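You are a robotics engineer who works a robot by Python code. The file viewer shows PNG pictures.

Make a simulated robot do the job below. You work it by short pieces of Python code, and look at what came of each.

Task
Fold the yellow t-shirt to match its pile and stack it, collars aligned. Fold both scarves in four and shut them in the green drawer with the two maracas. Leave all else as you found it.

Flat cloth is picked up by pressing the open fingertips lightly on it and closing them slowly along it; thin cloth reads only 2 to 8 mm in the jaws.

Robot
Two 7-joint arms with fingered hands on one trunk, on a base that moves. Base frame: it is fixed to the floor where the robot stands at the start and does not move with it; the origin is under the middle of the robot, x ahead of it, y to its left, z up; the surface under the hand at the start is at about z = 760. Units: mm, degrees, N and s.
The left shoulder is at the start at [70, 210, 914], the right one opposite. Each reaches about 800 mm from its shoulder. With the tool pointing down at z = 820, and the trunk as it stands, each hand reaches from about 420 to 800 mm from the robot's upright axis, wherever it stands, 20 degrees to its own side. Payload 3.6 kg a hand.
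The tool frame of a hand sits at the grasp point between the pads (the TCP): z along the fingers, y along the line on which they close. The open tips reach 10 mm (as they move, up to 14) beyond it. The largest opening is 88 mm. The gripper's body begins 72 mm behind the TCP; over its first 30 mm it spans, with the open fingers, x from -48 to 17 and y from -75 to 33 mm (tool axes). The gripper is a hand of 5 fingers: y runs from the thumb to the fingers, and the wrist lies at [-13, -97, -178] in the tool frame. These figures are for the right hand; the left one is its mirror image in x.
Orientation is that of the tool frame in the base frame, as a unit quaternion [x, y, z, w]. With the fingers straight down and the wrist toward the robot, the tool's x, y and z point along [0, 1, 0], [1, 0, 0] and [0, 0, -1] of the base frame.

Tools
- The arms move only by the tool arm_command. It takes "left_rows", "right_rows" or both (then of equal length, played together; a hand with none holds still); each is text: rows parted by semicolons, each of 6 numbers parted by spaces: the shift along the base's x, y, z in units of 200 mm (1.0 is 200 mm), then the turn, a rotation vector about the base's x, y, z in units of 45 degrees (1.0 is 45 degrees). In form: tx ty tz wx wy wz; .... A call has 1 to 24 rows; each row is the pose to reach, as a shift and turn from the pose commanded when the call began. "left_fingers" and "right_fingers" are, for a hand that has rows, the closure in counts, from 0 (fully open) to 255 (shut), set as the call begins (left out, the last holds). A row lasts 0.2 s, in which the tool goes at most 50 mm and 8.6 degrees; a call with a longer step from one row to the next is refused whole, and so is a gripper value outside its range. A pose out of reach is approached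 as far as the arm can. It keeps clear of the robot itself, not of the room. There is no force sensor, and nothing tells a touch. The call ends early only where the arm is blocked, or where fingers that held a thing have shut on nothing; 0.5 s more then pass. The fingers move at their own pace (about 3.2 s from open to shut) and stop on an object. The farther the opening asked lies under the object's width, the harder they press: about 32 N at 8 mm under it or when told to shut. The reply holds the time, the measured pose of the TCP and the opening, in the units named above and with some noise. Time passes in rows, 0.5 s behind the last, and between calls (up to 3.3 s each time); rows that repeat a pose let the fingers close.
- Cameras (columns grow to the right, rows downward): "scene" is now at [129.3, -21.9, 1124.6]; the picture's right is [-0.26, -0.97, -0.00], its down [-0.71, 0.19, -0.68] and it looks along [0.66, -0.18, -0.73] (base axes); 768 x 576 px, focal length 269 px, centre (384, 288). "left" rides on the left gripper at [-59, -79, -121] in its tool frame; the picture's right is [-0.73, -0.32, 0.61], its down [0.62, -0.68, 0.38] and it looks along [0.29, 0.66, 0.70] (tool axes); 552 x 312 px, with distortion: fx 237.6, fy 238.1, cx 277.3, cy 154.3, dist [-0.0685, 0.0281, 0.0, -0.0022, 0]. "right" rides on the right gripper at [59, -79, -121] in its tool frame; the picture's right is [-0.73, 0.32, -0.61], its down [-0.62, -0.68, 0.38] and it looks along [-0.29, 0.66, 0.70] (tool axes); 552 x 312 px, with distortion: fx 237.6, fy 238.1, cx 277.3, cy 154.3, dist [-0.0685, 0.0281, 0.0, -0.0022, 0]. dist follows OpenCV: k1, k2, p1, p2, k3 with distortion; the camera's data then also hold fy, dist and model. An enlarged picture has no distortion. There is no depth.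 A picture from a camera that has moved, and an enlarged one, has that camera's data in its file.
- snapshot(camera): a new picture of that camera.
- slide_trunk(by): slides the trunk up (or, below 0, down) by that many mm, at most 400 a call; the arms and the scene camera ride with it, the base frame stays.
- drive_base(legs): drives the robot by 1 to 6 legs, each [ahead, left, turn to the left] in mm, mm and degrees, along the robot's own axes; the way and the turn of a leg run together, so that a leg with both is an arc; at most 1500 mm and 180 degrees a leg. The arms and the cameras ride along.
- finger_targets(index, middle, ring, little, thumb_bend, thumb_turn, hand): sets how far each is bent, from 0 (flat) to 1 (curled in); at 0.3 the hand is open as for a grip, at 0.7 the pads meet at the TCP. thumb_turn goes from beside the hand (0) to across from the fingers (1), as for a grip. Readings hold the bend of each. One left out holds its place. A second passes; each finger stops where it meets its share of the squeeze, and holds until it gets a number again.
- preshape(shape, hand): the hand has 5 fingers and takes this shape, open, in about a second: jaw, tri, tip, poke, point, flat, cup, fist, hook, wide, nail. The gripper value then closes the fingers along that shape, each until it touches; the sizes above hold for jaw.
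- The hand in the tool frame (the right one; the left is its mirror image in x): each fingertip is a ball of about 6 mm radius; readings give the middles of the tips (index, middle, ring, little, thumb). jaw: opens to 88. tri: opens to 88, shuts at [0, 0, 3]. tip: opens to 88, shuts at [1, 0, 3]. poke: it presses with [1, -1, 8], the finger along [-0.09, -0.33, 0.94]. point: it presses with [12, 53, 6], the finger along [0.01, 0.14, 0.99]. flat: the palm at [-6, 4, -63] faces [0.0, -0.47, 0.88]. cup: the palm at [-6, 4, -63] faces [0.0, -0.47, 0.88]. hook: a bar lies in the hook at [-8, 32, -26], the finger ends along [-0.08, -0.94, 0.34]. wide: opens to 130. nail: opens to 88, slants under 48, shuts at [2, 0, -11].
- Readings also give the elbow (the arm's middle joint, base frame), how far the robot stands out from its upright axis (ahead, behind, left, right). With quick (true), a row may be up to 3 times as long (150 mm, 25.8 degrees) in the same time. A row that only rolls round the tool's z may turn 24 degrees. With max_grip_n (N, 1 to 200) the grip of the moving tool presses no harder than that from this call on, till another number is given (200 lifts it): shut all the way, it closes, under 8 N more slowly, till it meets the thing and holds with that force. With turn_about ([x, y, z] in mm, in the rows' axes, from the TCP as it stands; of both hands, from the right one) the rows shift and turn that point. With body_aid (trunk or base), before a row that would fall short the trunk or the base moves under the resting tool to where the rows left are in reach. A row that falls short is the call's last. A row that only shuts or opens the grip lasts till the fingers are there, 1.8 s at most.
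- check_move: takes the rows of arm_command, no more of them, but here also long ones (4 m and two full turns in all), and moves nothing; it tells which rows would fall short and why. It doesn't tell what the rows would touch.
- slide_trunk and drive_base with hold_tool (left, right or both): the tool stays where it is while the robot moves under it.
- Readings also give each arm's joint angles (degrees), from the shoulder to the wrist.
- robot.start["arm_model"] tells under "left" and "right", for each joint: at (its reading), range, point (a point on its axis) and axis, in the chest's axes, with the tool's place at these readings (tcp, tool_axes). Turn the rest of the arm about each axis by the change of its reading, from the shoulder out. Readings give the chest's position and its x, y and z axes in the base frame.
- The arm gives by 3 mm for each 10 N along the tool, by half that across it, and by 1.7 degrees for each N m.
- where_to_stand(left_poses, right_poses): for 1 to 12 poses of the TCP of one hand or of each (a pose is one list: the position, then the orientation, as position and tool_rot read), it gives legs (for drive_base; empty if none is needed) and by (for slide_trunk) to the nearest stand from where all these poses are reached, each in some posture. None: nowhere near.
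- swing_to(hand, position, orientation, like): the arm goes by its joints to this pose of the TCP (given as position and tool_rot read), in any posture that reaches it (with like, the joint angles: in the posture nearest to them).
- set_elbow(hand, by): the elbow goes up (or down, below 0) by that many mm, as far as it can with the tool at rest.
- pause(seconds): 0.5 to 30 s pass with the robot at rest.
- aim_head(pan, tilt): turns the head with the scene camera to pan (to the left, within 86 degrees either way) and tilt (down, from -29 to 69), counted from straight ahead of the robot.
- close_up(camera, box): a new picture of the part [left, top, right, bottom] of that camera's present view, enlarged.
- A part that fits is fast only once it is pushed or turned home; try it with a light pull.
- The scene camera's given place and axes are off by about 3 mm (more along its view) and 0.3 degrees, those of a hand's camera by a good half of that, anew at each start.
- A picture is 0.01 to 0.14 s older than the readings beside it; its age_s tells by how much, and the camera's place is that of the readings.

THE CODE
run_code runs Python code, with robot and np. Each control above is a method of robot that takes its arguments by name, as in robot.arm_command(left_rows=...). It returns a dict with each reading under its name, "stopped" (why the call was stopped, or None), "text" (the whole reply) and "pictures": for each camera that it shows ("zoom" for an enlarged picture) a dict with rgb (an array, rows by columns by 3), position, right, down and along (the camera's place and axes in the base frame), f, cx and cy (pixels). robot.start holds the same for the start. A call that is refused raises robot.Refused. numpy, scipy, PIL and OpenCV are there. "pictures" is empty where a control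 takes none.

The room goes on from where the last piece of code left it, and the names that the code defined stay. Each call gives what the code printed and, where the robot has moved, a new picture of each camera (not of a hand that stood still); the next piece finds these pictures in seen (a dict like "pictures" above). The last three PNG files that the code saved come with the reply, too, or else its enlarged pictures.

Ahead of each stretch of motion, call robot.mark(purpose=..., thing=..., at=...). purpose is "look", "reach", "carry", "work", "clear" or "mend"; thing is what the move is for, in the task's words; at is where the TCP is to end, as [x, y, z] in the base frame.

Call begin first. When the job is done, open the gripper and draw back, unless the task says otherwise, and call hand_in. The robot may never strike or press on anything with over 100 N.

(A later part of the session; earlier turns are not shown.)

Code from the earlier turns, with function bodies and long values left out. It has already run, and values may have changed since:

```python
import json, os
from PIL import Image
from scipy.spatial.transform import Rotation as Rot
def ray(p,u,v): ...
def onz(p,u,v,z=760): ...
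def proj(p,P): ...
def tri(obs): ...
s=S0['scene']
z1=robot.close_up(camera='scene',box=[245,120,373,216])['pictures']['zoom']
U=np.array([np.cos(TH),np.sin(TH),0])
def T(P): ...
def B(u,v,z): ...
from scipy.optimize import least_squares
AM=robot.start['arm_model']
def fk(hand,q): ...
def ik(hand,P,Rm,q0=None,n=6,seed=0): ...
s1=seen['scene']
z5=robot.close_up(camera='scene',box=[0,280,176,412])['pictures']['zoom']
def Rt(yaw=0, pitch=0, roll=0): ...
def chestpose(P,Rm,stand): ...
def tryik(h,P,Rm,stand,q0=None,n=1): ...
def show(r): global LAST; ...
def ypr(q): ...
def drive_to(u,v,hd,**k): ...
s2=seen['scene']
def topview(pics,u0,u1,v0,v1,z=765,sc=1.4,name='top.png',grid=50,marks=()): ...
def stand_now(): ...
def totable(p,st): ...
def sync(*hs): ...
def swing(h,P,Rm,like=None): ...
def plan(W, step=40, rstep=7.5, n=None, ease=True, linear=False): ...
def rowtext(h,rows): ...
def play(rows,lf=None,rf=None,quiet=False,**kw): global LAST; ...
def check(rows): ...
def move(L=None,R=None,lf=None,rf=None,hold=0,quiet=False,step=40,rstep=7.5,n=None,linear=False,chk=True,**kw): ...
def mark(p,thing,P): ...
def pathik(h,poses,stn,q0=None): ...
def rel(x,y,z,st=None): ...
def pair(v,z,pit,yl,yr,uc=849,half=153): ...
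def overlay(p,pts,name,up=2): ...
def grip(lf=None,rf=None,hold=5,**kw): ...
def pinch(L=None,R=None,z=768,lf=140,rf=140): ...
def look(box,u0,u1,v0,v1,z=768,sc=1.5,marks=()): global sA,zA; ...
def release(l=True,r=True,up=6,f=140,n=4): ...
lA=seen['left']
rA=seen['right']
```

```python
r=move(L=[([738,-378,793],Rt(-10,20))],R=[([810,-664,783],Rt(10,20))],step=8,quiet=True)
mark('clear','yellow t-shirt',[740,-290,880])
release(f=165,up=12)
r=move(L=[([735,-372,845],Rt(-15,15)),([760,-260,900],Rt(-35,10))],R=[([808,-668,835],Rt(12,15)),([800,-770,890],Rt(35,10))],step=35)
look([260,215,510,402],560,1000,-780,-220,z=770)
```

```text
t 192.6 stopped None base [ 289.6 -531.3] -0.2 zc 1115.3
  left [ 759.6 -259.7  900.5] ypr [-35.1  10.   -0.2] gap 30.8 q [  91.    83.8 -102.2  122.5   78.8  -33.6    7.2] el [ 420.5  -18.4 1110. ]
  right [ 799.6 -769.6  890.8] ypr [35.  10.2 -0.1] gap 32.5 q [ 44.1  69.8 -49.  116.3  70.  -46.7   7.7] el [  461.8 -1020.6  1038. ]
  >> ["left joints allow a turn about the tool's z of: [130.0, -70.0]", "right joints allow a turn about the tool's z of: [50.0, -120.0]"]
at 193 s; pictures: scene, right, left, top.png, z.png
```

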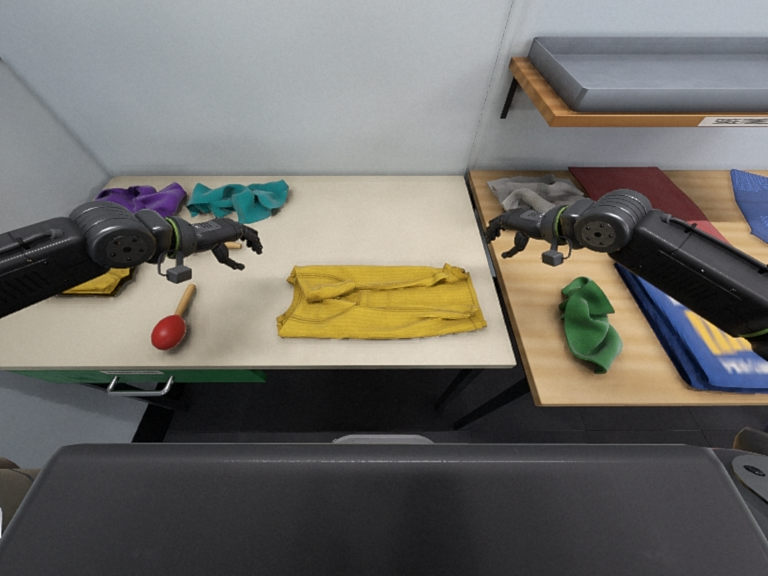

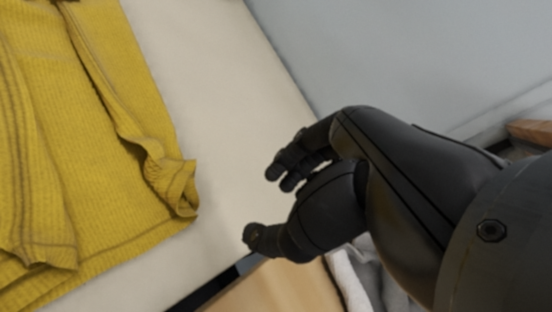

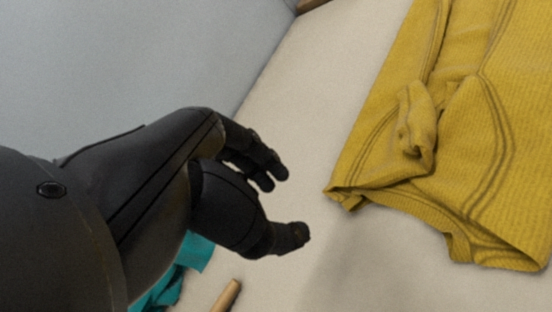

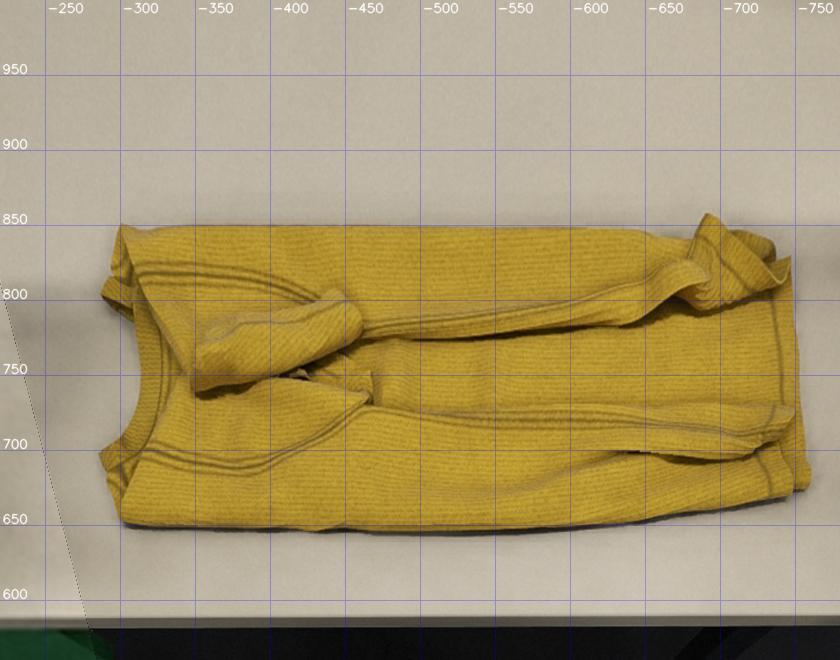

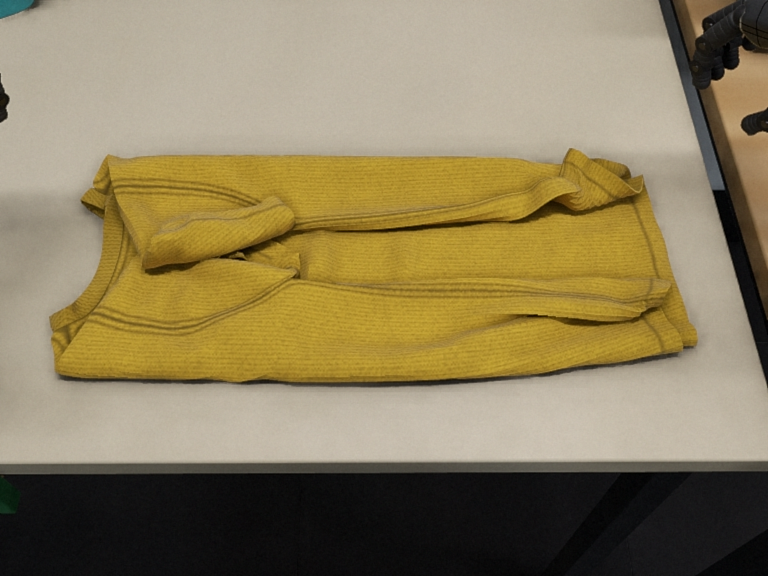

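```python
lA=seen['left'];rA=seen['right']
zl=robot.close_up(camera='left',box=[330,60,530,220])['pictures']['zoom']
zr=robot.close_up(camera='right',box=[90,110,250,250])['pictures']['zoom']
zs=robot.close_up(camera='scene',box=[285,258,375,326])['pictures']['zoom']
zs2=robot.close_up(camera='scene',box=[405,245,495,313])['pictures']['zoom']
def sheet(ps,name='sheet.png'):
    H=max(p['rgb'].shape[0] for p in ps)
    Image.fromarray(np.hstack([np.pad(p['rgb'],((0,H-p['rgb'].shape[0]),(0,0),(0,0))) for p in ps])).save(name)
    print([p['rgb'].shape for p in ps])
sheet([zs,zl],'a.png');sheet([zs2,zr],'b.png')
```

```text
[(576, 768, 3), (315, 552, 3)]
[(576, 768, 3), (315, 552, 3)]
at 193 s; pictures: a.png, b.png
```

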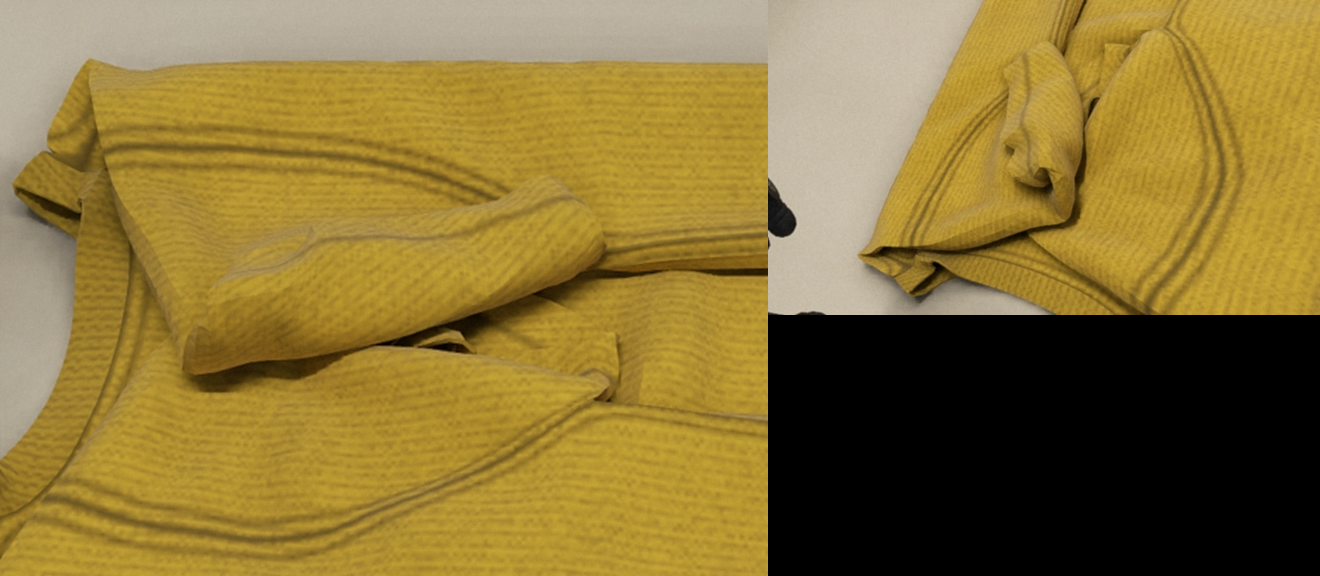

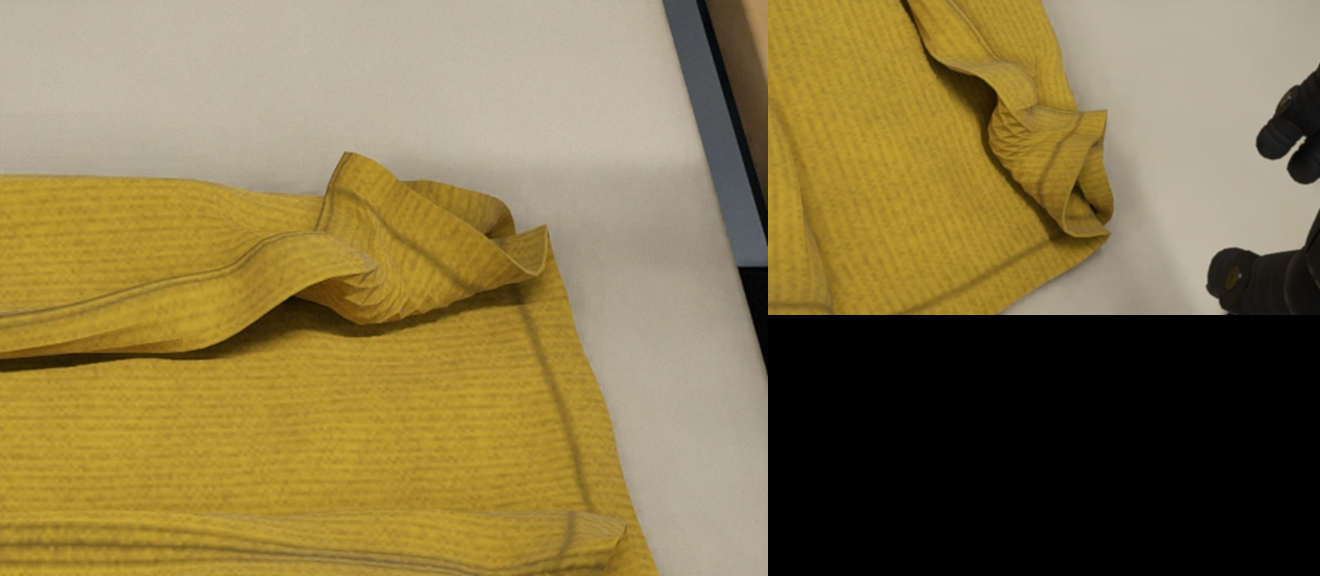

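```python
for n,o in dict(hemtip=[(zs2,346,152),(zr,1107-768,110)],hemedge=[(zs2,548,227),(zr,1109-768,236)],cuffR=[(zs,548,177),(zl,1022-768,52)],cuffL=[(zs,215,280),(zl,1050-768,172)],cuffM=[(zs,313,228),(zl,1005-768,145)],fold=[(zs,192,372),(zl,1068-768,220)],shF=[(zs,91,59),(zl,858-768,256)]).items():
    X,e=tri(o);print(n,T(X),np.array(e))
```

```text
hemtip [ 844.6 -686.1  783.4] [2.1 2.1]
hemedge [ 822.7 -745.2  775. ] [2.3 2.3]
cuffR [ 785.3 -447.6  793.3] [4. 4.]
cuffL [ 741.  -362.4  804.6] [6.1 6.1]
cuffM [ 771.7 -382.7  790. ] [2.8 2.8]
fold [ 734.  -351.   775.4] [2.7 2.7]
shF [ 851.9 -299.9  765.5] [2.6 2.6]
at 193 s; pictures: none, as the robot has not moved
```

```python
mark('mend','yellow t-shirt',[762,-385,793])
r=move(L=[([762,-370,850],Rt(-15,3)),([762,-385,815],Rt(-10,0)),([762,-385,792],None)],R=[([828,-705,850],Rt(15,3)),([831,-694,808],Rt(10,0)),([831,-694,783],None)],lf=145,rf=150,step=28,quiet=True)
grip(255,255,hold=1,quiet=True)
r=move(L=[([750,-385,818],Rt(-10,8)),([722,-386,806],Rt(-10,18))],R=[([820,-704,806],Rt(10,8)),([798,-726,792],Rt(15,18))],step=14)
look([260,215,510,402],560,1000,-780,-220,z=770)
```

```text
t 200.3 stopped None base [ 289.6 -531.3] -0.2 zc 1115.9
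  left [ 721.1 -385.8  806.7] ypr [-10.2  17.7   0.2] gap 0.0 q [  66.4   58.3 -105.6  136.3   -2.7  -69.1   92.8] el [ 525.7  -73.7 1035. ]
  right [ 797.  -726.1  792.4] ypr [14.9 17.9  0. ] gap 0.0 q [ 28.2  58.8 -53.9 119.7  13.1 -46.6  55.9] el [ 459.7 -990.1  966. ]
  >> ["left joints allow a turn about the tool's z of: [70.0, -10.0]", "right joints allow a turn about the tool's z of: [40.0, -30.0]"]
at 202 s; pictures: scene, right, left, top.png, z.png
```

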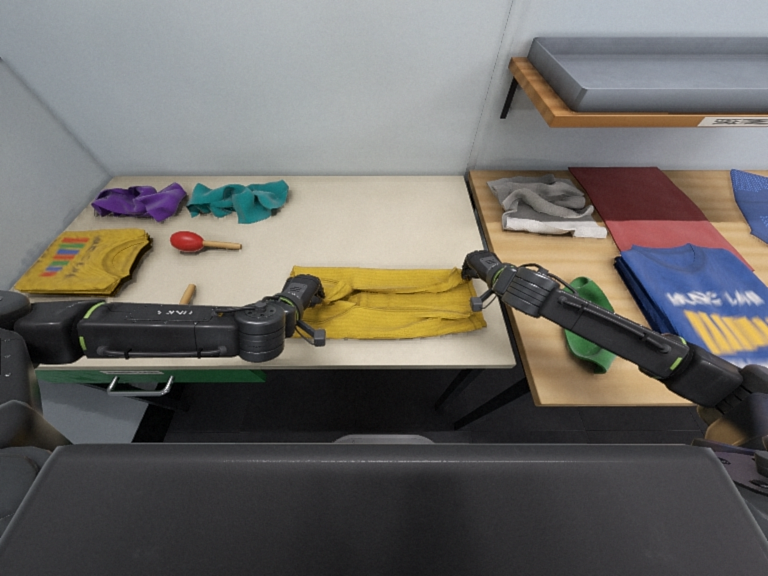

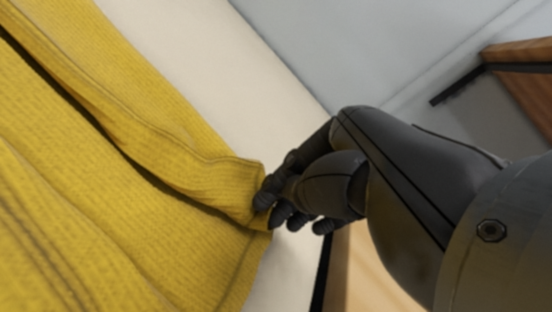

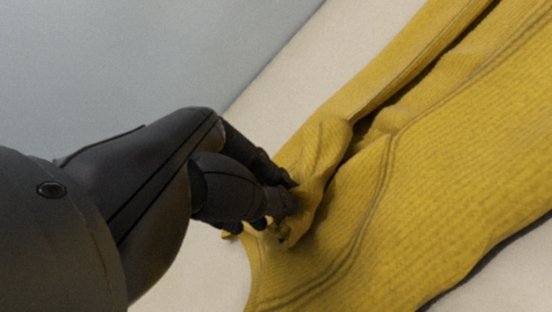

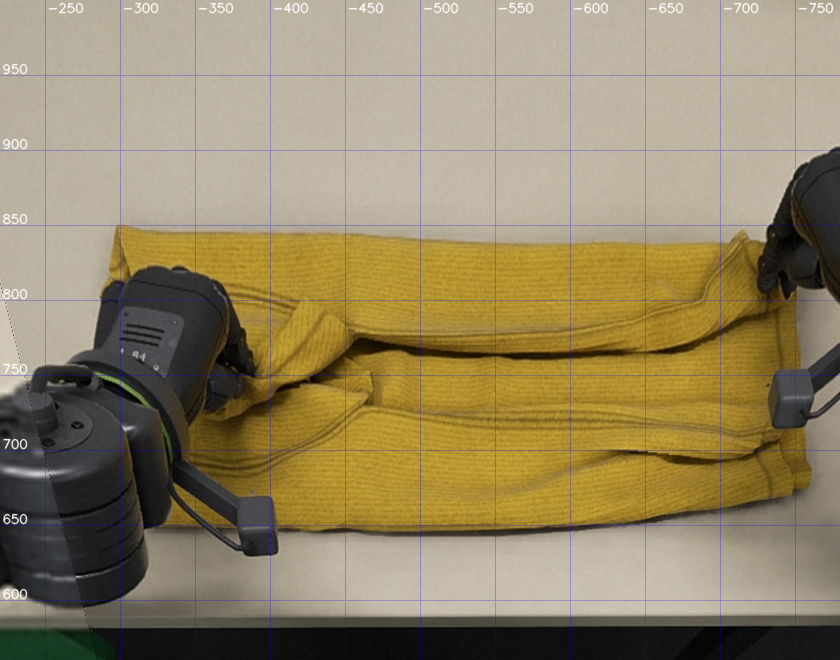

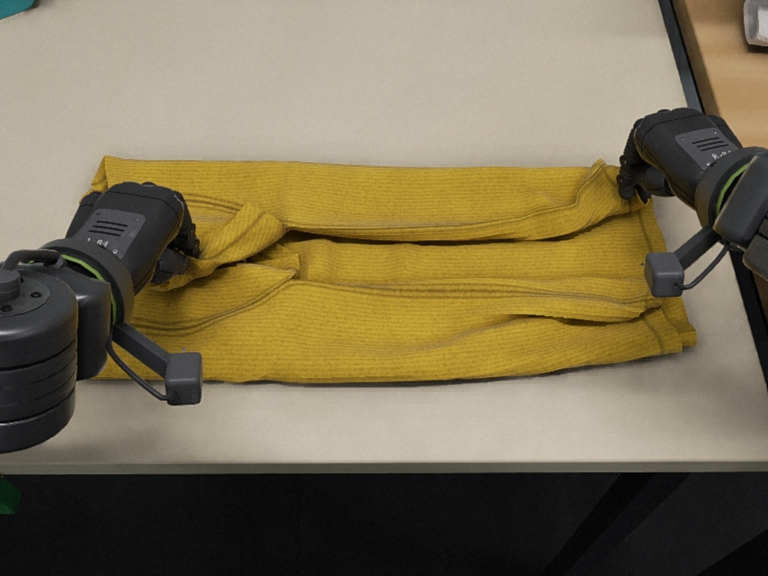

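```python
r=move(L=[([720,-386,790],None)],R=[([796,-727,782],None)],step=8,quiet=True)
mark('clear','yellow t-shirt',[740,-290,880])
release(f=165,up=12)
r=move(L=[([720,-382,840],Rt(-15,12)),([730,-300,890],Rt(-35,8))],R=[([796,-732,835],Rt(18,12)),([810,-765,880],Rt(35,8))],step=35)
look([260,215,510,402],560,1000,-780,-220,z=770)
print('wall/floor',[T(onz(s,u,v,0)) for u,v in ((311,305),(283,420),(247,570))])
print('baseboard top',[T(onz(s,u,v,100)) for u,v in ((301,292),(266,420),(222,572))])
print('corner',T(tri([(s,271,100),(s2,60,160)])[0]))
def hitplane(p,u,v,n,d):
    r_=ray(p,u,v);t=(d-p['position']@n)/(r_@n);return p['position']+t*r_
print([T(hitplane(s,u,v,U,1262)) for u,v in ((281,133),(265,75),(245,5))])
zp=robot.close_up(camera='scene',box=[5,205,165,325])['pictures']['zoom']
topview([sA,zp],700,1020,40,380,z=795,sc=2.5,name='pile.png',grid=20)
```

```text
t 209.1 stopped None base [ 289.6 -531.3] -0.2 zc 1116.7
  left [ 729.7 -300.   890.9] ypr [-35.1   8.2   0.2] gap 30.9 q [  91.7   82.  -105.4  131.3   62.8  -36.7   25.3] el [ 430.3  -19.9 1111. ]
  right [ 809.4 -764.7  880.8] ypr [35.   8.3  0.2] gap 31.3 q [ 49.9  67.5 -55.7 113.2  69.8 -47.4   8.1] el [  476.7 -1014.5  1039. ]
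  >> ["left joints allow a turn about the tool's z of: [190.0, -130.0]", "right joints allow a turn about the tool's z of: [50.0, -110.0]"]
wall/floor [array([1043.6,  408.2,    0. ]), array([464.5, 409.7,   0. ]), array([ 58.2, 409.2,   0. ])]
baseboard top [array([1047.7,  440.2,  100. ]), array([434.6, 435.1, 100. ]), array([ 60.8, 438.4, 100. ])]
corner [1260.5  415.1  878.7]
[array([1262. ,  409.6,  771.2]), array([1262. ,  413.5,  947. ]), array([1262. ,  419.1, 1108.2])]
at 209 s; pictures: scene, right, left, top.png, z.png, pile.png
```

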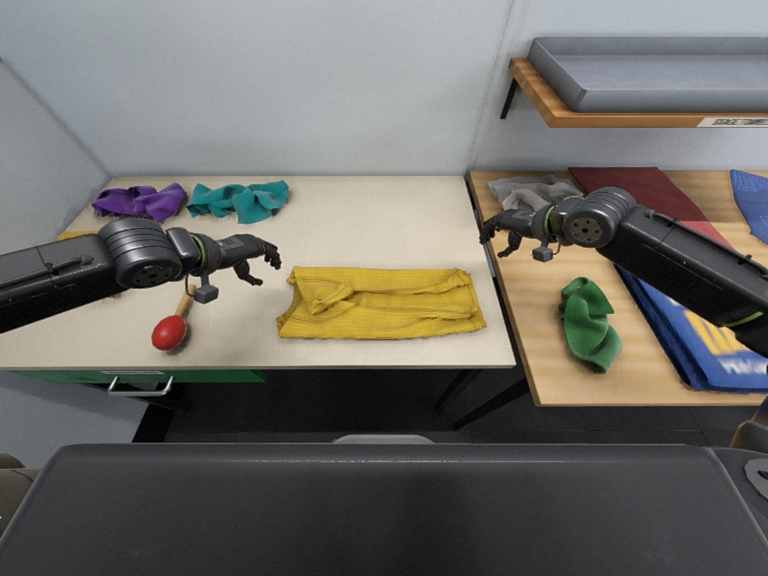

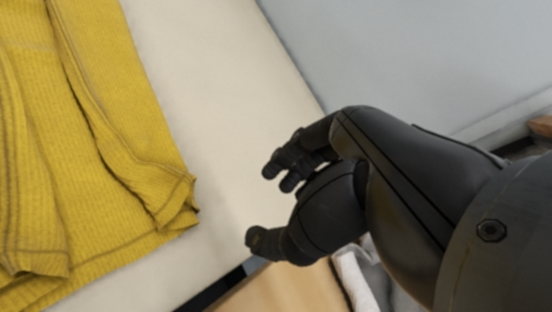

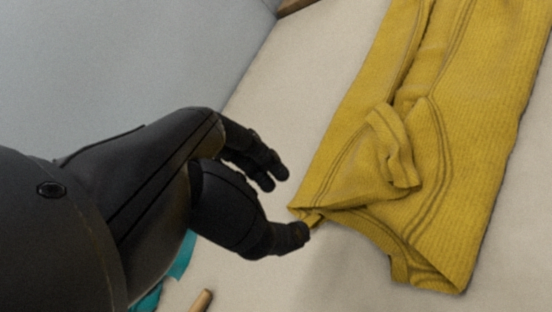

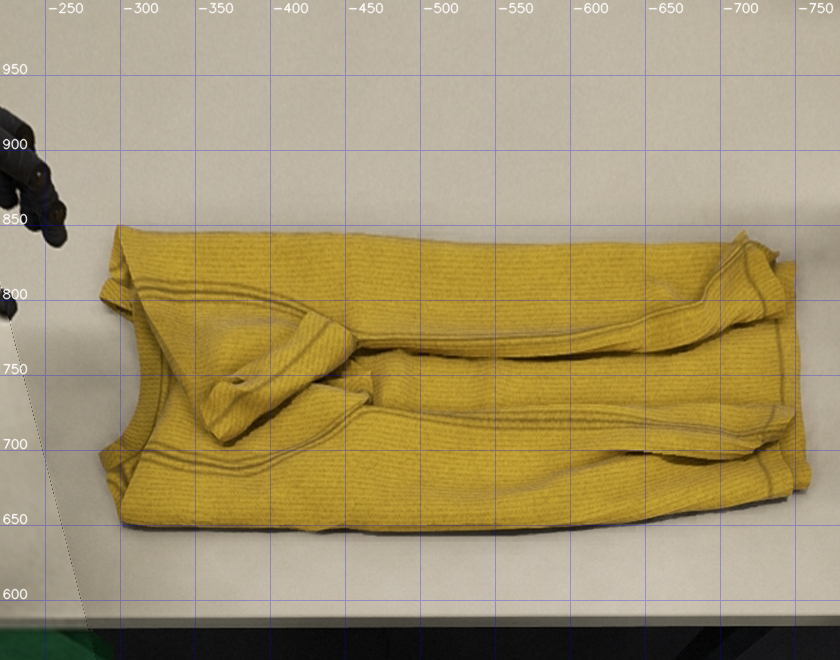

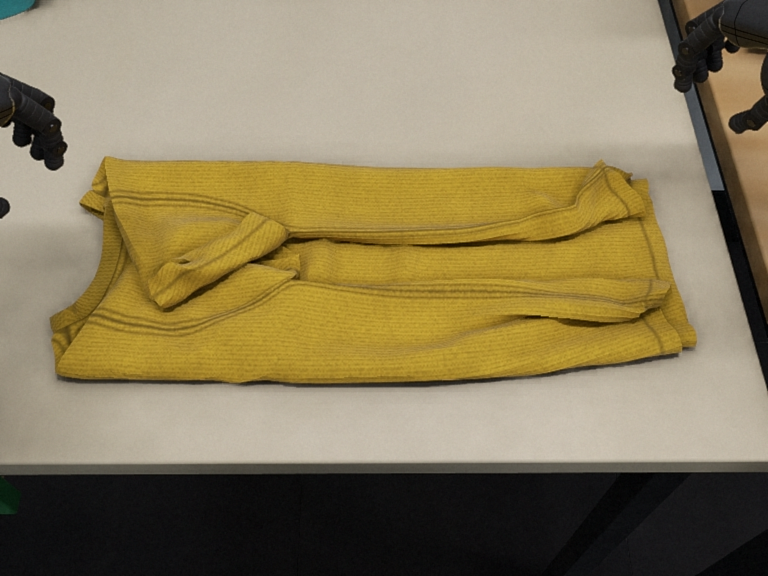

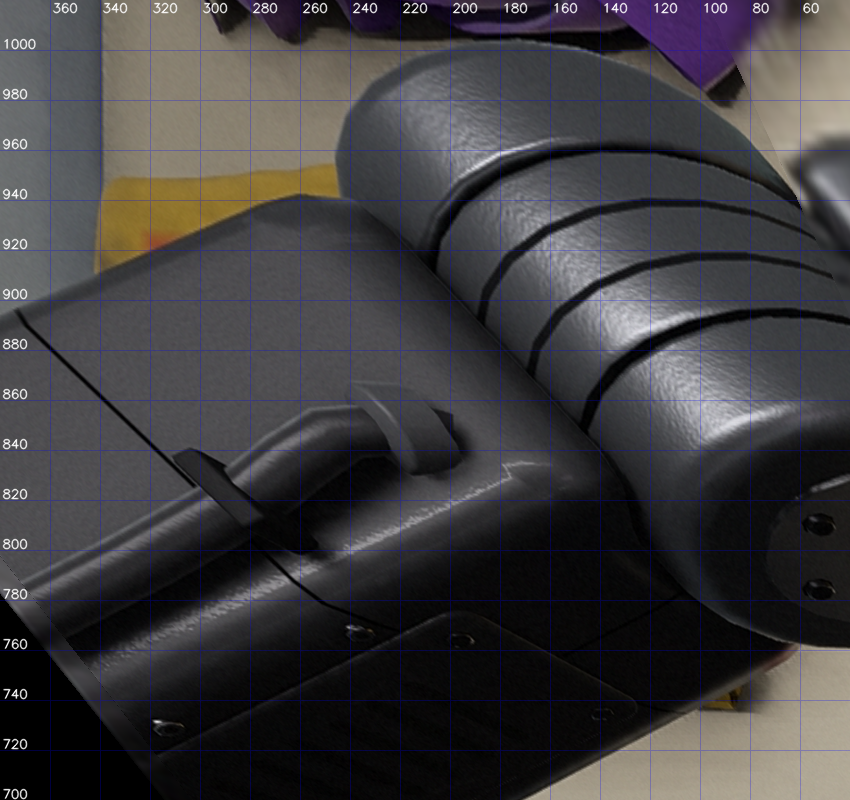

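```python
a=topview([s1,z5],720,1000,60,380,z=793,sc=2,name='p1.png',grid=20)
b=topview([s,z1],720,1000,60,380,z=793,sc=2,name='p2.png',grid=20)
Image.fromarray(np.hstack([np.array(Image.open('p1.png')),np.array(Image.open('p2.png'))])).save('pile.png')
os.remove('p1.png');os.remove('p2.png')
for n,o in dict(tipN=[(z1,662,391),(z5,637,199)],tipF=[(z1,671,283),(z5,583,100)],red=[(z1,358,262),(z5,250,235)],red2=[(z1,218,260),(z5,78,300)],neck=[(z1,536,333),(z5,482,198)],botNR=[(z1,585,505),(z5,623,317)]).items():
    X,e=tri(o);print(n,T(X),np.array(e))
```

```text
tipN [812.4  90.2 786.4] [0.4 0.4]
tipF [920.6  93.8 787.4] [0.4 0.4]
red [913.3 241.5 800.4] [0.5 0.5]
red2 [935.7 315.2 791.9] [1.7 1.7]
neck [887.2 156.1 778. ] [0.7 0.7]
botNR [754.7 121.1 764.5] [0.3 0.3]
at 209 s; pictures: pile.png
```

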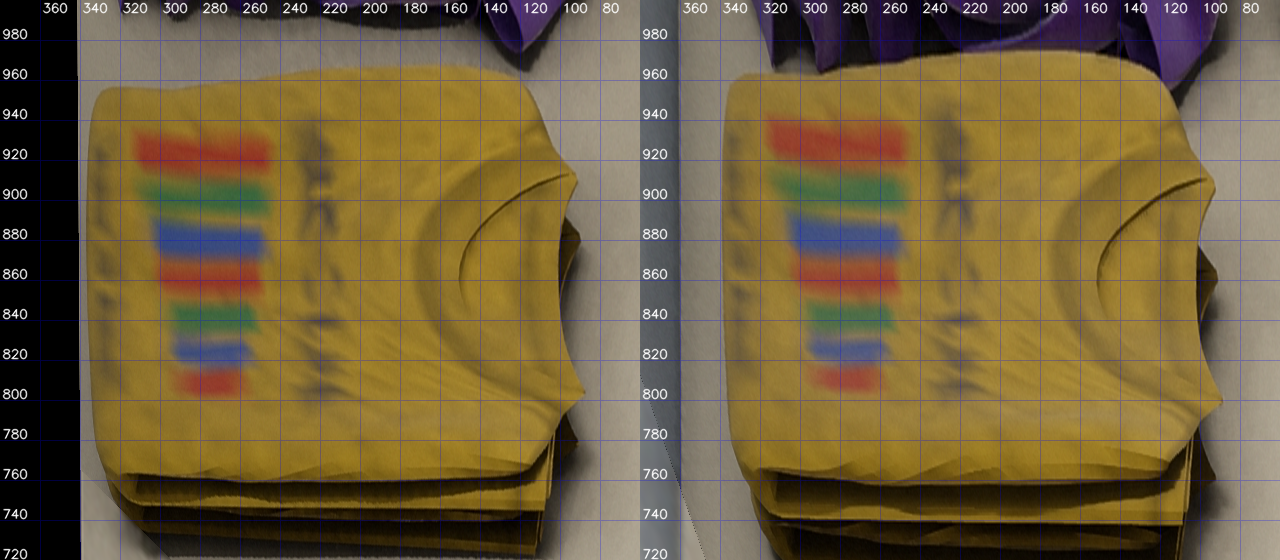

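```python
mark('reach','yellow t-shirt',[692,-738,770])
Lw=[([705,-560,880],Rt(-62,3)),([692,-736,822],Rt(-78,0))];Rw=[([815,-750,850],Rt(65,3)),([814,-733,822],Rt(85,0))]
rows=plan({'left':Lw,'right':Rw},step=42);ok=check(rows)
# whole fold tested ahead
test={'left':rows['left'][::2]+[([692,v,z],Rt(-78,p)) for v,z,p in ((-736,770,0),(-660,880,5),(-530,925,15),(-410,880,25),(-335,800,30))],
      'right':rows['right'][::2]+[([814,v,z],Rt(85,p)) for v,z,p in ((-733,770,0),(-660,880,0),(-530,925,0),(-410,880,-5),(-335,800,-10))]}
test={h:[(np.array(p,float),r_) for p,r_ in test[h]] for h in test};check(test)
```

```text
check 12 ['every row is in reach']
check 11 ['every row is in reach']
at 209 s; pictures: scene
```

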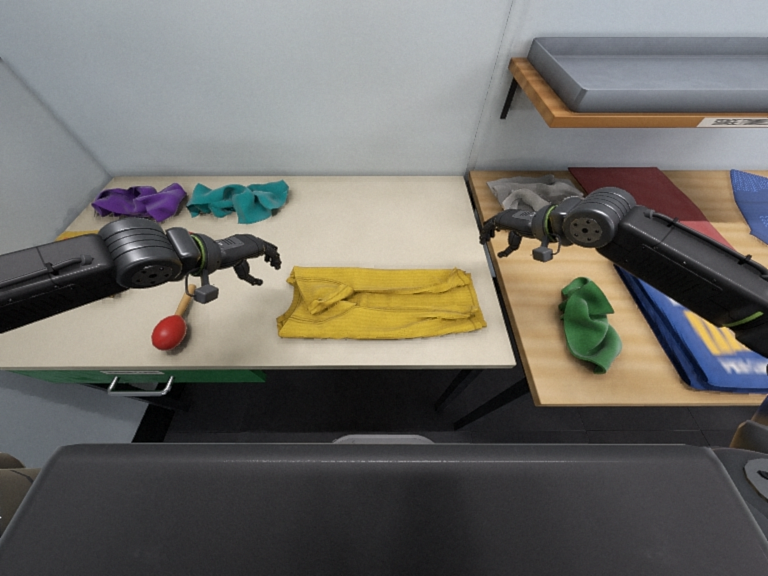

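```python
r=play(rows,lf=135,rf=135)
```

```text
t 213.0 stopped None base [ 289.6 -531.3] -0.2 zc 1115.2
  left [ 692.1 -735.7  822.8] ypr [-78.1   0.1   0.2] gap 40.0 q [  84.2   -1.2 -104.5   89.6   70.3  -40.2   21.8] el [ 663.2 -354.5 1077. ]
  right [ 813.6 -733.6  822.3] ypr [84.9  0.3  0.2] gap 40.6 q [ 56.6  49.3 -60.6  85.7 100.2 -70.3 -59.4] el [ 550.9 -956.  1007. ]
  >> ["left joints allow a turn about the tool's z of: [70.0, -80.0]", "right joints allow a turn about the tool's z of: [60.0, -50.0]"]
at 213 s; pictures: scene, right, left
```

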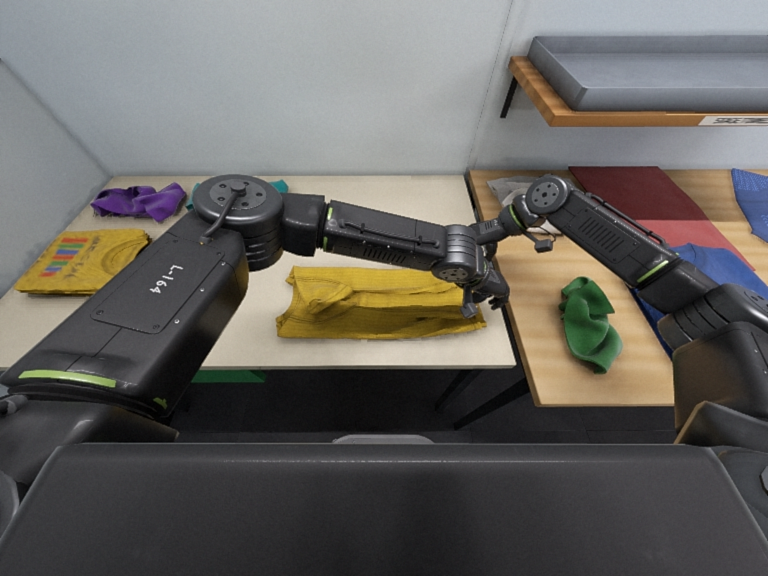

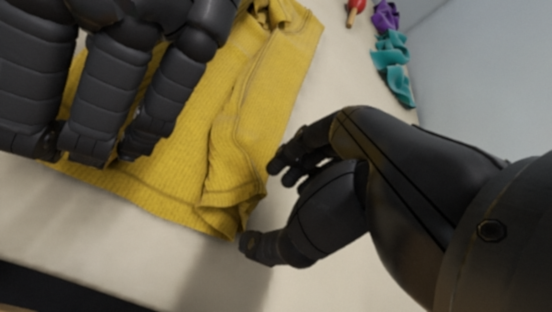

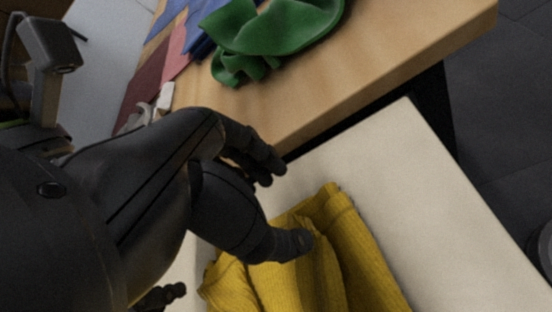

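```python
pinch(L=(692,-737,Rt(-78,1)),R=(812,-733,Rt(85,1.5)),z=769,lf=135,rf=135)
mark('work','yellow t-shirt',[692,-345,800])
r=move(L=[([692,-730,805],None),([692,-705,850],Rt(-78,3))],R=[([812,-727,805],None),([814,-703,850],Rt(85,0))],step=18)
robot.close_up(camera='right',box=[100,100,400,300]);robot.close_up(camera='left',box=[180,130,480,310]);
```

```text
touch z 772.8 773.2
t 217.8 stopped None base [ 289.6 -531.3] -0.2 zc 1115.8
  left [ 691.4 -736.1  772.6] ypr [-78.    1.1  -0.1] gap 0.0 q [  75.3   -1.4 -104.5   84.9   64.2  -38.1   18.9] el [ 653.  -355.2 1031. ]
  right [ 811.2 -732.8  773.9] ypr [84.8  1.8 -0.1] gap 0.0 q [ 51.3  47.3 -60.6  81.  100.3 -65.9 -65.8] el [ 545.7 -948.1  985. ]
  >> ["left joints allow a turn about the tool's z of: [70.0, -80.0]", "right joints allow a turn about the tool's z of: [70.0, -50.0]"]
t 219.6 stopped None base [ 289.6 -531.3] -0.2 zc 1115.3
  left [ 692.3 -703.7  850.7] ypr [-77.9   3.   -0. ] gap 0.0 q [ 83.4   7.5 -99.6  99.2  67.3 -42.6  22.2] el [ 665.1 -308.4 1075. ]
  right [ 813.3 -703.7  850.6] ypr [84.9  0.4 -0.1] gap 0.0 q [ 59.8  47.7 -61.2  89.5  98.9 -70.7 -52.8] el [ 561.7 -950.  1014. ]
  >> ["left joints allow a turn about the tool's z of: [80.0, -90.0]", "right joints allow a turn about the tool's z of: [70.0, -50.0]"]
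at 221 s; pictures: scene, right, left, 243_zoom.png, 244_zoom.png
```

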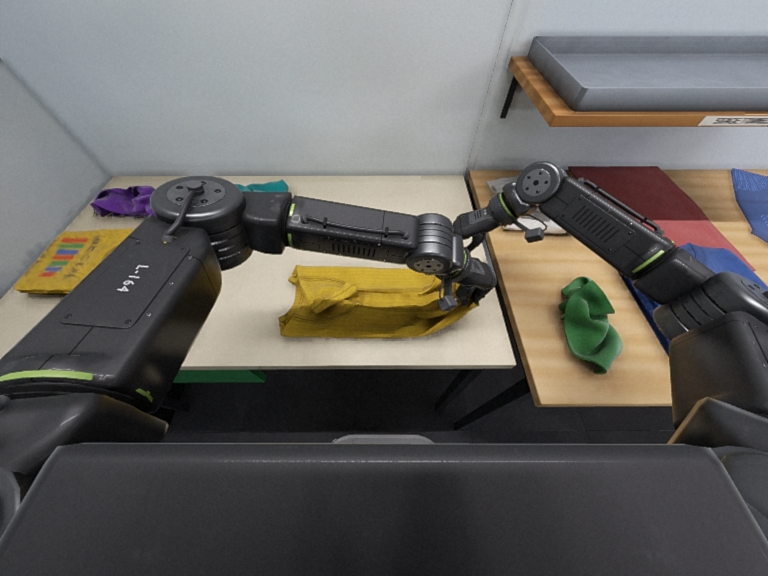

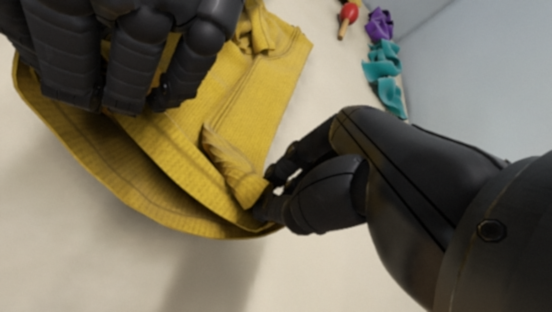

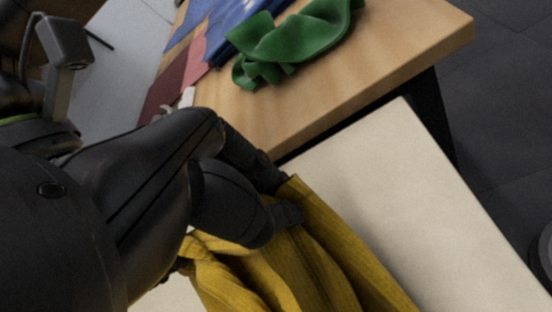

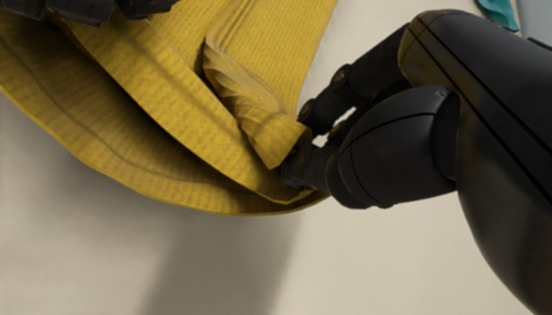

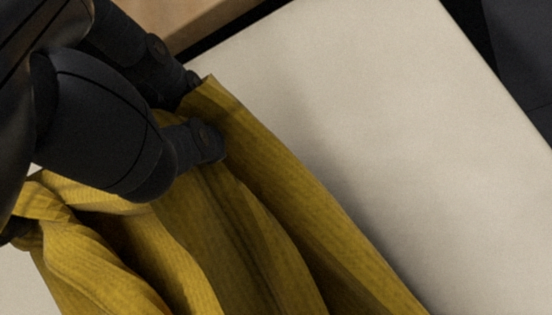

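```python
path=((-660,905,6,0),(-590,945,12,0),(-520,950,18,0),(-445,915,24,-4),(-385,860,28,-8),(-362,825,30,-10))
r=move(L=[([684,v,z],Rt(-78,p)) for v,z,p,q in path],R=[([822,v,z],Rt(85,q)) for v,z,p,q in path],step=24)
look([260,215,510,402],560,1000,-780,-220,z=775)
```

```text
t 228.1 stopped None base [ 289.6 -531.3] -0.2 zc 1115.3
  left [ 683.8 -361.9  825.5] ypr [-77.9  29.8  -0. ] gap 0.0 q [ 47.6  75.1 -77.4 114.7 147.  -32.7 -93.3] el [ 442.6  -31.  1048. ]
  right [ 821.5 -362.5  825.4] ypr [ 85.1 -10.2  -0.2] gap 0.0 q [ 76.5  -9.5 -86.1  48.8  89.  -61.9 -30.5] el [ 649. -661. 1048.]
  >> ["left joints allow a turn about the tool's z of: [150.0, -30.0]", "right joints allow a turn about the tool's z of: [90.0, -20.0]"]
at 228 s; pictures: scene, right, left, top.png, z.png
```

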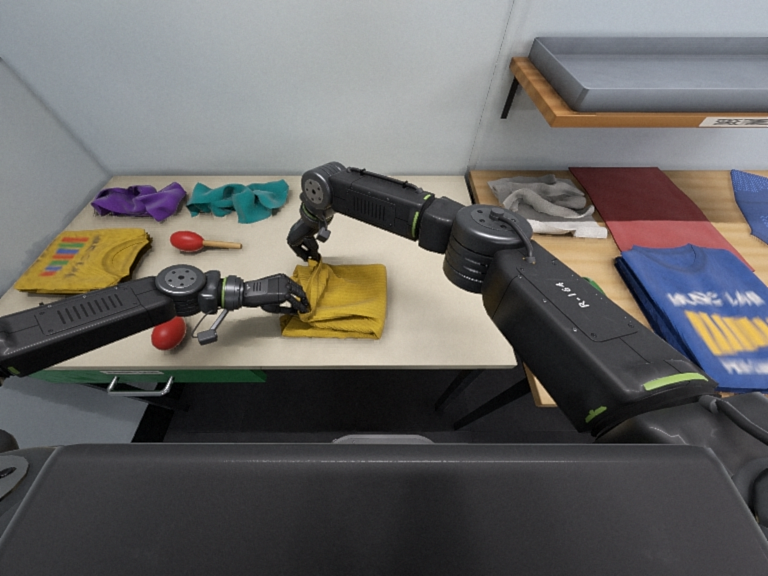

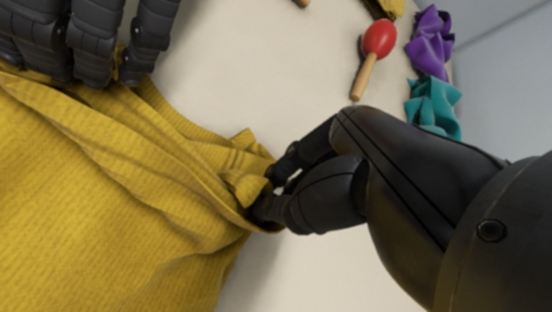

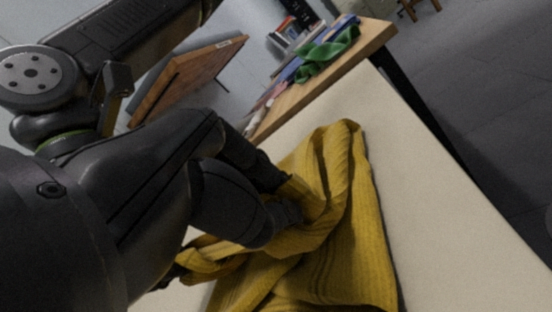

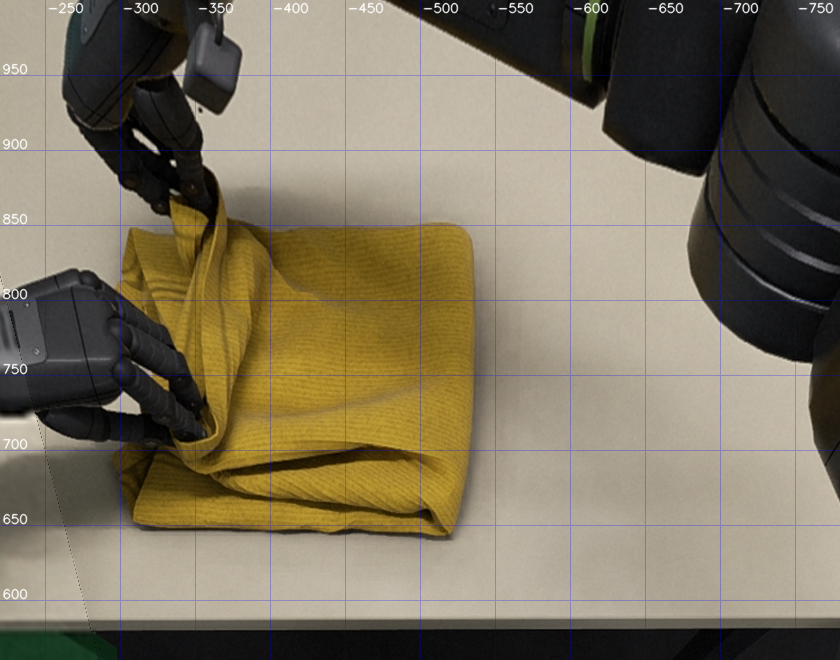

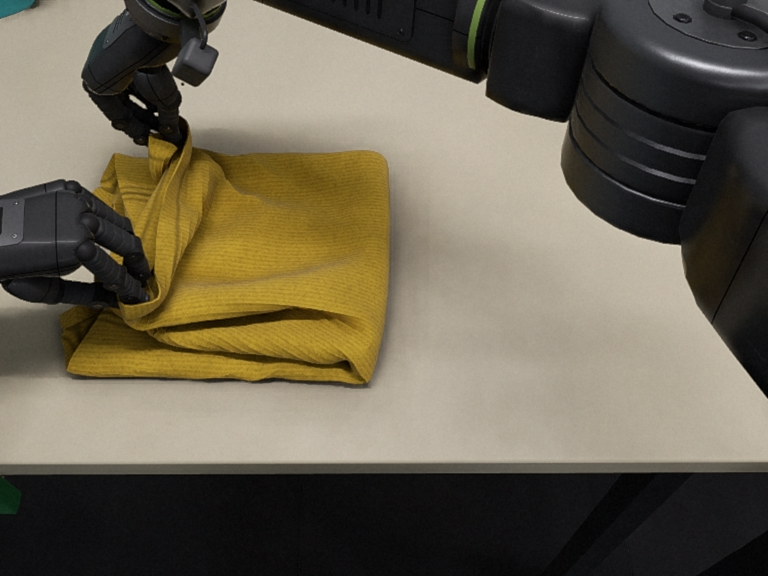

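```python
r=move(L=[([680,-355,794],Rt(-78,30))],R=[([826,-354,794],Rt(85,-10))],step=12,quiet=True)
mark('clear','yellow t-shirt',[680,-290,870])
r=move(L=[([680,-341,797],None)],R=[([826,-341,797],None)],lf=175,rf=175,n=4,chk=False,quiet=True)
r=move(L=[([680,-320,830],Rt(-78,25)),([680,-290,880],Rt(-65,15))],R=[([826,-330,830],Rt(85,-8)),([840,-400,900],Rt(80,0))],step=30)
look([260,215,430,342],600,920,-600,-240,z=778,sc=2.2)
```

```text
t 232.6 stopped None base [ 289.6 -531.3] -0.2 zc 1116.1
  left [ 679.7 -289.3  880.6] ypr [-65.3  15.4   0.2] gap 28.1 q [ 54.8  89.8 -72.8 125.4 121.  -34.  -55.1] el [ 387.9  -12.7 1107. ]
  right [ 839.3 -400.1  900.6] ypr [79.9 -0.1 -0.1] gap 29.1 q [ 80.1   5.1 -80.8  66.9  90.9 -58.8 -22.7] el [ 663.9 -738.8 1068. ]
  >> ["left joints allow a turn about the tool's z of: [160.0, -10.0]", "right joints allow a turn about the tool's z of: [110.0, -30.0]"]
at 233 s; pictures: scene, right, left, top.png, z.png
```

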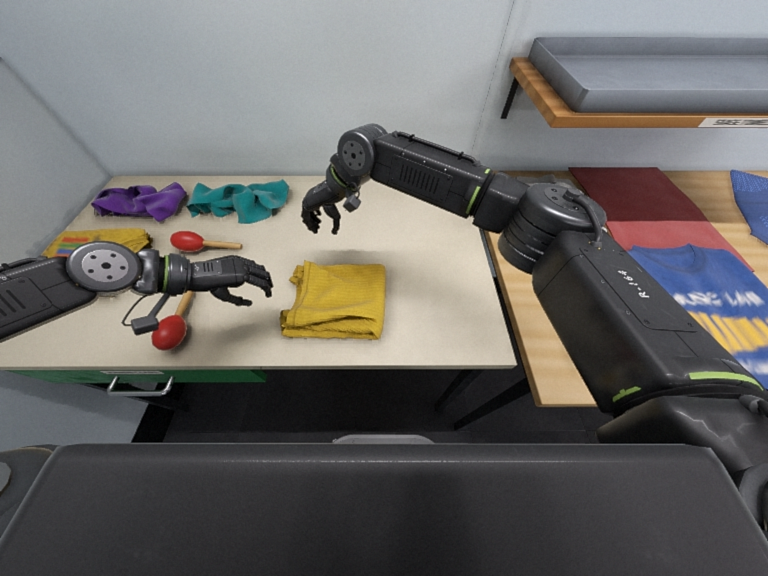

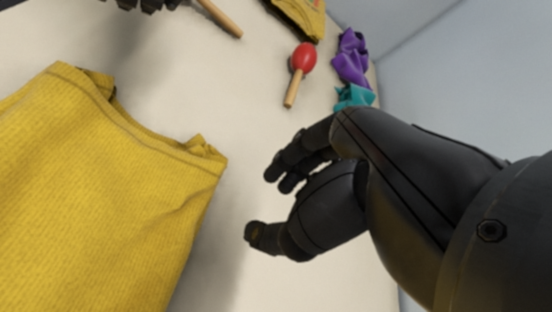

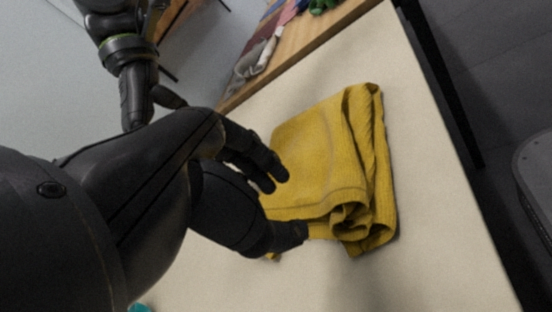

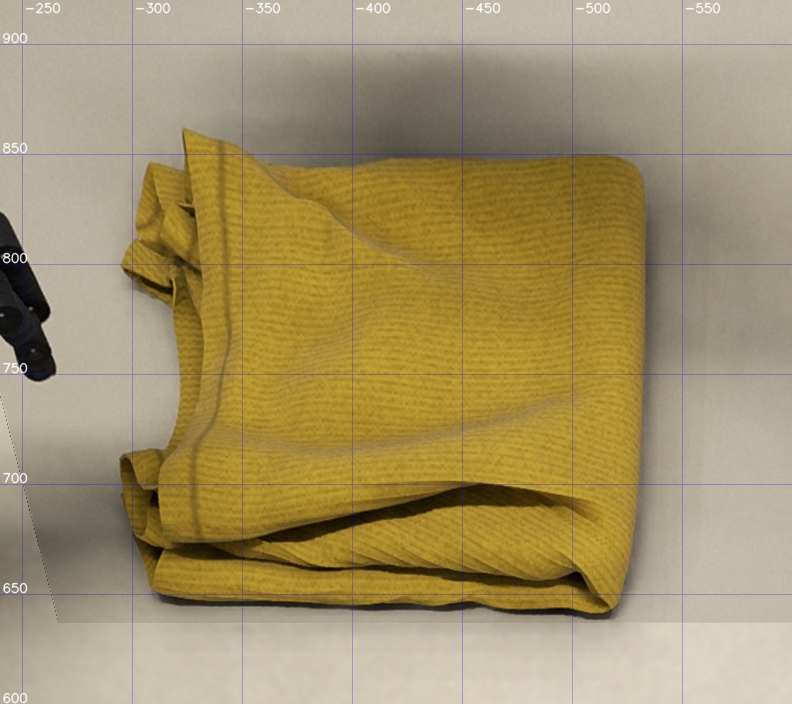

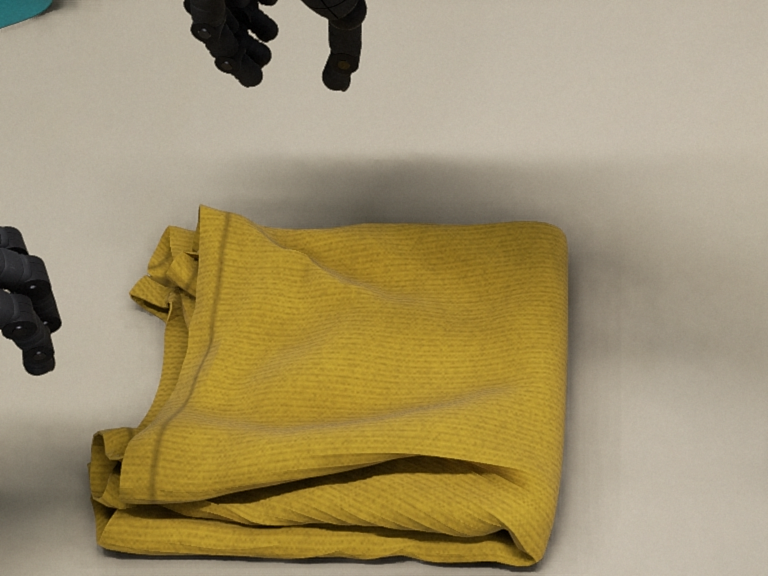

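```python
def ik_q3(h,P,Rm,stn,q3,q0):
    p,R=chestpose(P,Rm,stn);m=AM[h];lo,hi=np.array(m['range']).T
    def res(q):
        pp,RR,_=fk(h,q);return np.r_[pp-p,200*Rot.from_matrix(RR@R.T).as_rotvec(),0.3*(q[2]-q3)]
    r=least_squares(res,np.clip(q0,lo+1,hi-1),bounds=(lo,hi),max_nfev=60)
    pts=fk(h,r.x)[2]
    return round(np.linalg.norm(res(r.x)[:6]),1),r.x.round(),totable(pts[3],stn).round()
pk=(215,-790,35,1115);pl=(355,-95,35,1115)
for nm,stn,h,P,Rm in (('pick',pk,'left',[675,-512,770],Rt(45)),('pick',pk,'right',[818,-518,770],Rt(72)),
      ('top',pl,'left',[788,90,1060],Rt(40,35)),('top',pl,'right',[931,90,1060],Rt(65,35)),
      ('place',pl,'left',[788,322,810],Rt(45,5)),('place',pl,'right',[931,322,810],Rt(65,18))):
    for q3 in (-30,-55,-80,-100):
        print(nm,h,*ik_q3(h,P,Rm,stn,q3,[50,20,q3,90,20,-60,50]))
```

```text
pick left 0.7 [ 19. -23. -23.  86. -33. -81.  32.] [ 321. -617.  862.]
pick left 2.9 [ 69.  10. -94.  86.  32. -81.  94.] [ 369. -394. 1002.]
pick left 1.1 [ 70.  10. -95.  86.  33. -81.  95.] [ 372. -394. 1007.]
pick left 0.0 [  73.    9. -100.   86.   36.  -79.   98.] [ 378. -393. 1023.]
pick right 0.0 [ 45.  14. -30.  63.  43. -65. -20.] [ 617. -841.  923.]
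pick right 0.0 [ 55.  24. -55.  63.  59. -54. -10.] [ 652. -866.  962.]
pick right 0.0 [ 67.  29. -80.  64.  74. -43.  -3.] [ 675. -872. 1009.]
pick right 0.0 [  77.   29. -100.   64.   87.  -33.   -1.] [ 685. -864. 1047.]
top left 1.7 [ 142.  -12. -118.  113.   65.  -81.  134.] [ 498.  157. 1339.]
top left 1.2 [ 142.  -12. -118.  113.   65.  -81.  134.] [ 498.  157. 1339.]
top left 0.7 [ 142.  -12. -118.  113.   65.  -81.  134.] [ 498.  156. 1339.]
top left 0.3 [ 142.  -12. -118.  113.   65.  -81.  134.] [ 498.  155. 1339.]
top right 0.0 [ 48.  52. -30. 116.  57. -52.  18.] [ 801. -324. 1003.]
top right 0.0 [ 66.  63. -55. 116.  57. -40.  29.] [ 807. -354. 1067.]
top right 0.0 [ 87.  67. -80. 116.  55. -31.  39.] [ 807. -364. 1113.]
top right 0.0 [ 104.   67. -100.  116.   52.  -26.   47.] [ 804. -366. 1146.]
place left 4.8 [ 50.  25. -60.  93.  17. -81.  65.] [418. 336. 941.]
place left 1.5 [ 54.  26. -66.  93.  19. -81.  69.] [422. 345. 956.]
place left 0.0 [ 64.  29. -80.  93.  27. -78.  78.] [430. 364. 997.]
place left 0.0 [  79.   29. -100.   93.   36.  -71.   90.] [ 446.  376. 1056.]
place right 0.0 [ 50.  -2. -30.  51.  28. -43.  -8.] [722. -63. 939.]
place right 0.0 [ 58.   6. -55.  51.  41. -36.   7.] [757. -82. 966.]
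place right 0.0 [ 68.  11. -80.  51.  51. -28.  23.] [ 781.  -86. 1005.]
place right 0.0 [  77.   11. -100.   51.   57.  -20.   36.] [ 790.  -80. 1040.]
at 233 s; pictures: none, as the robot has not moved
```

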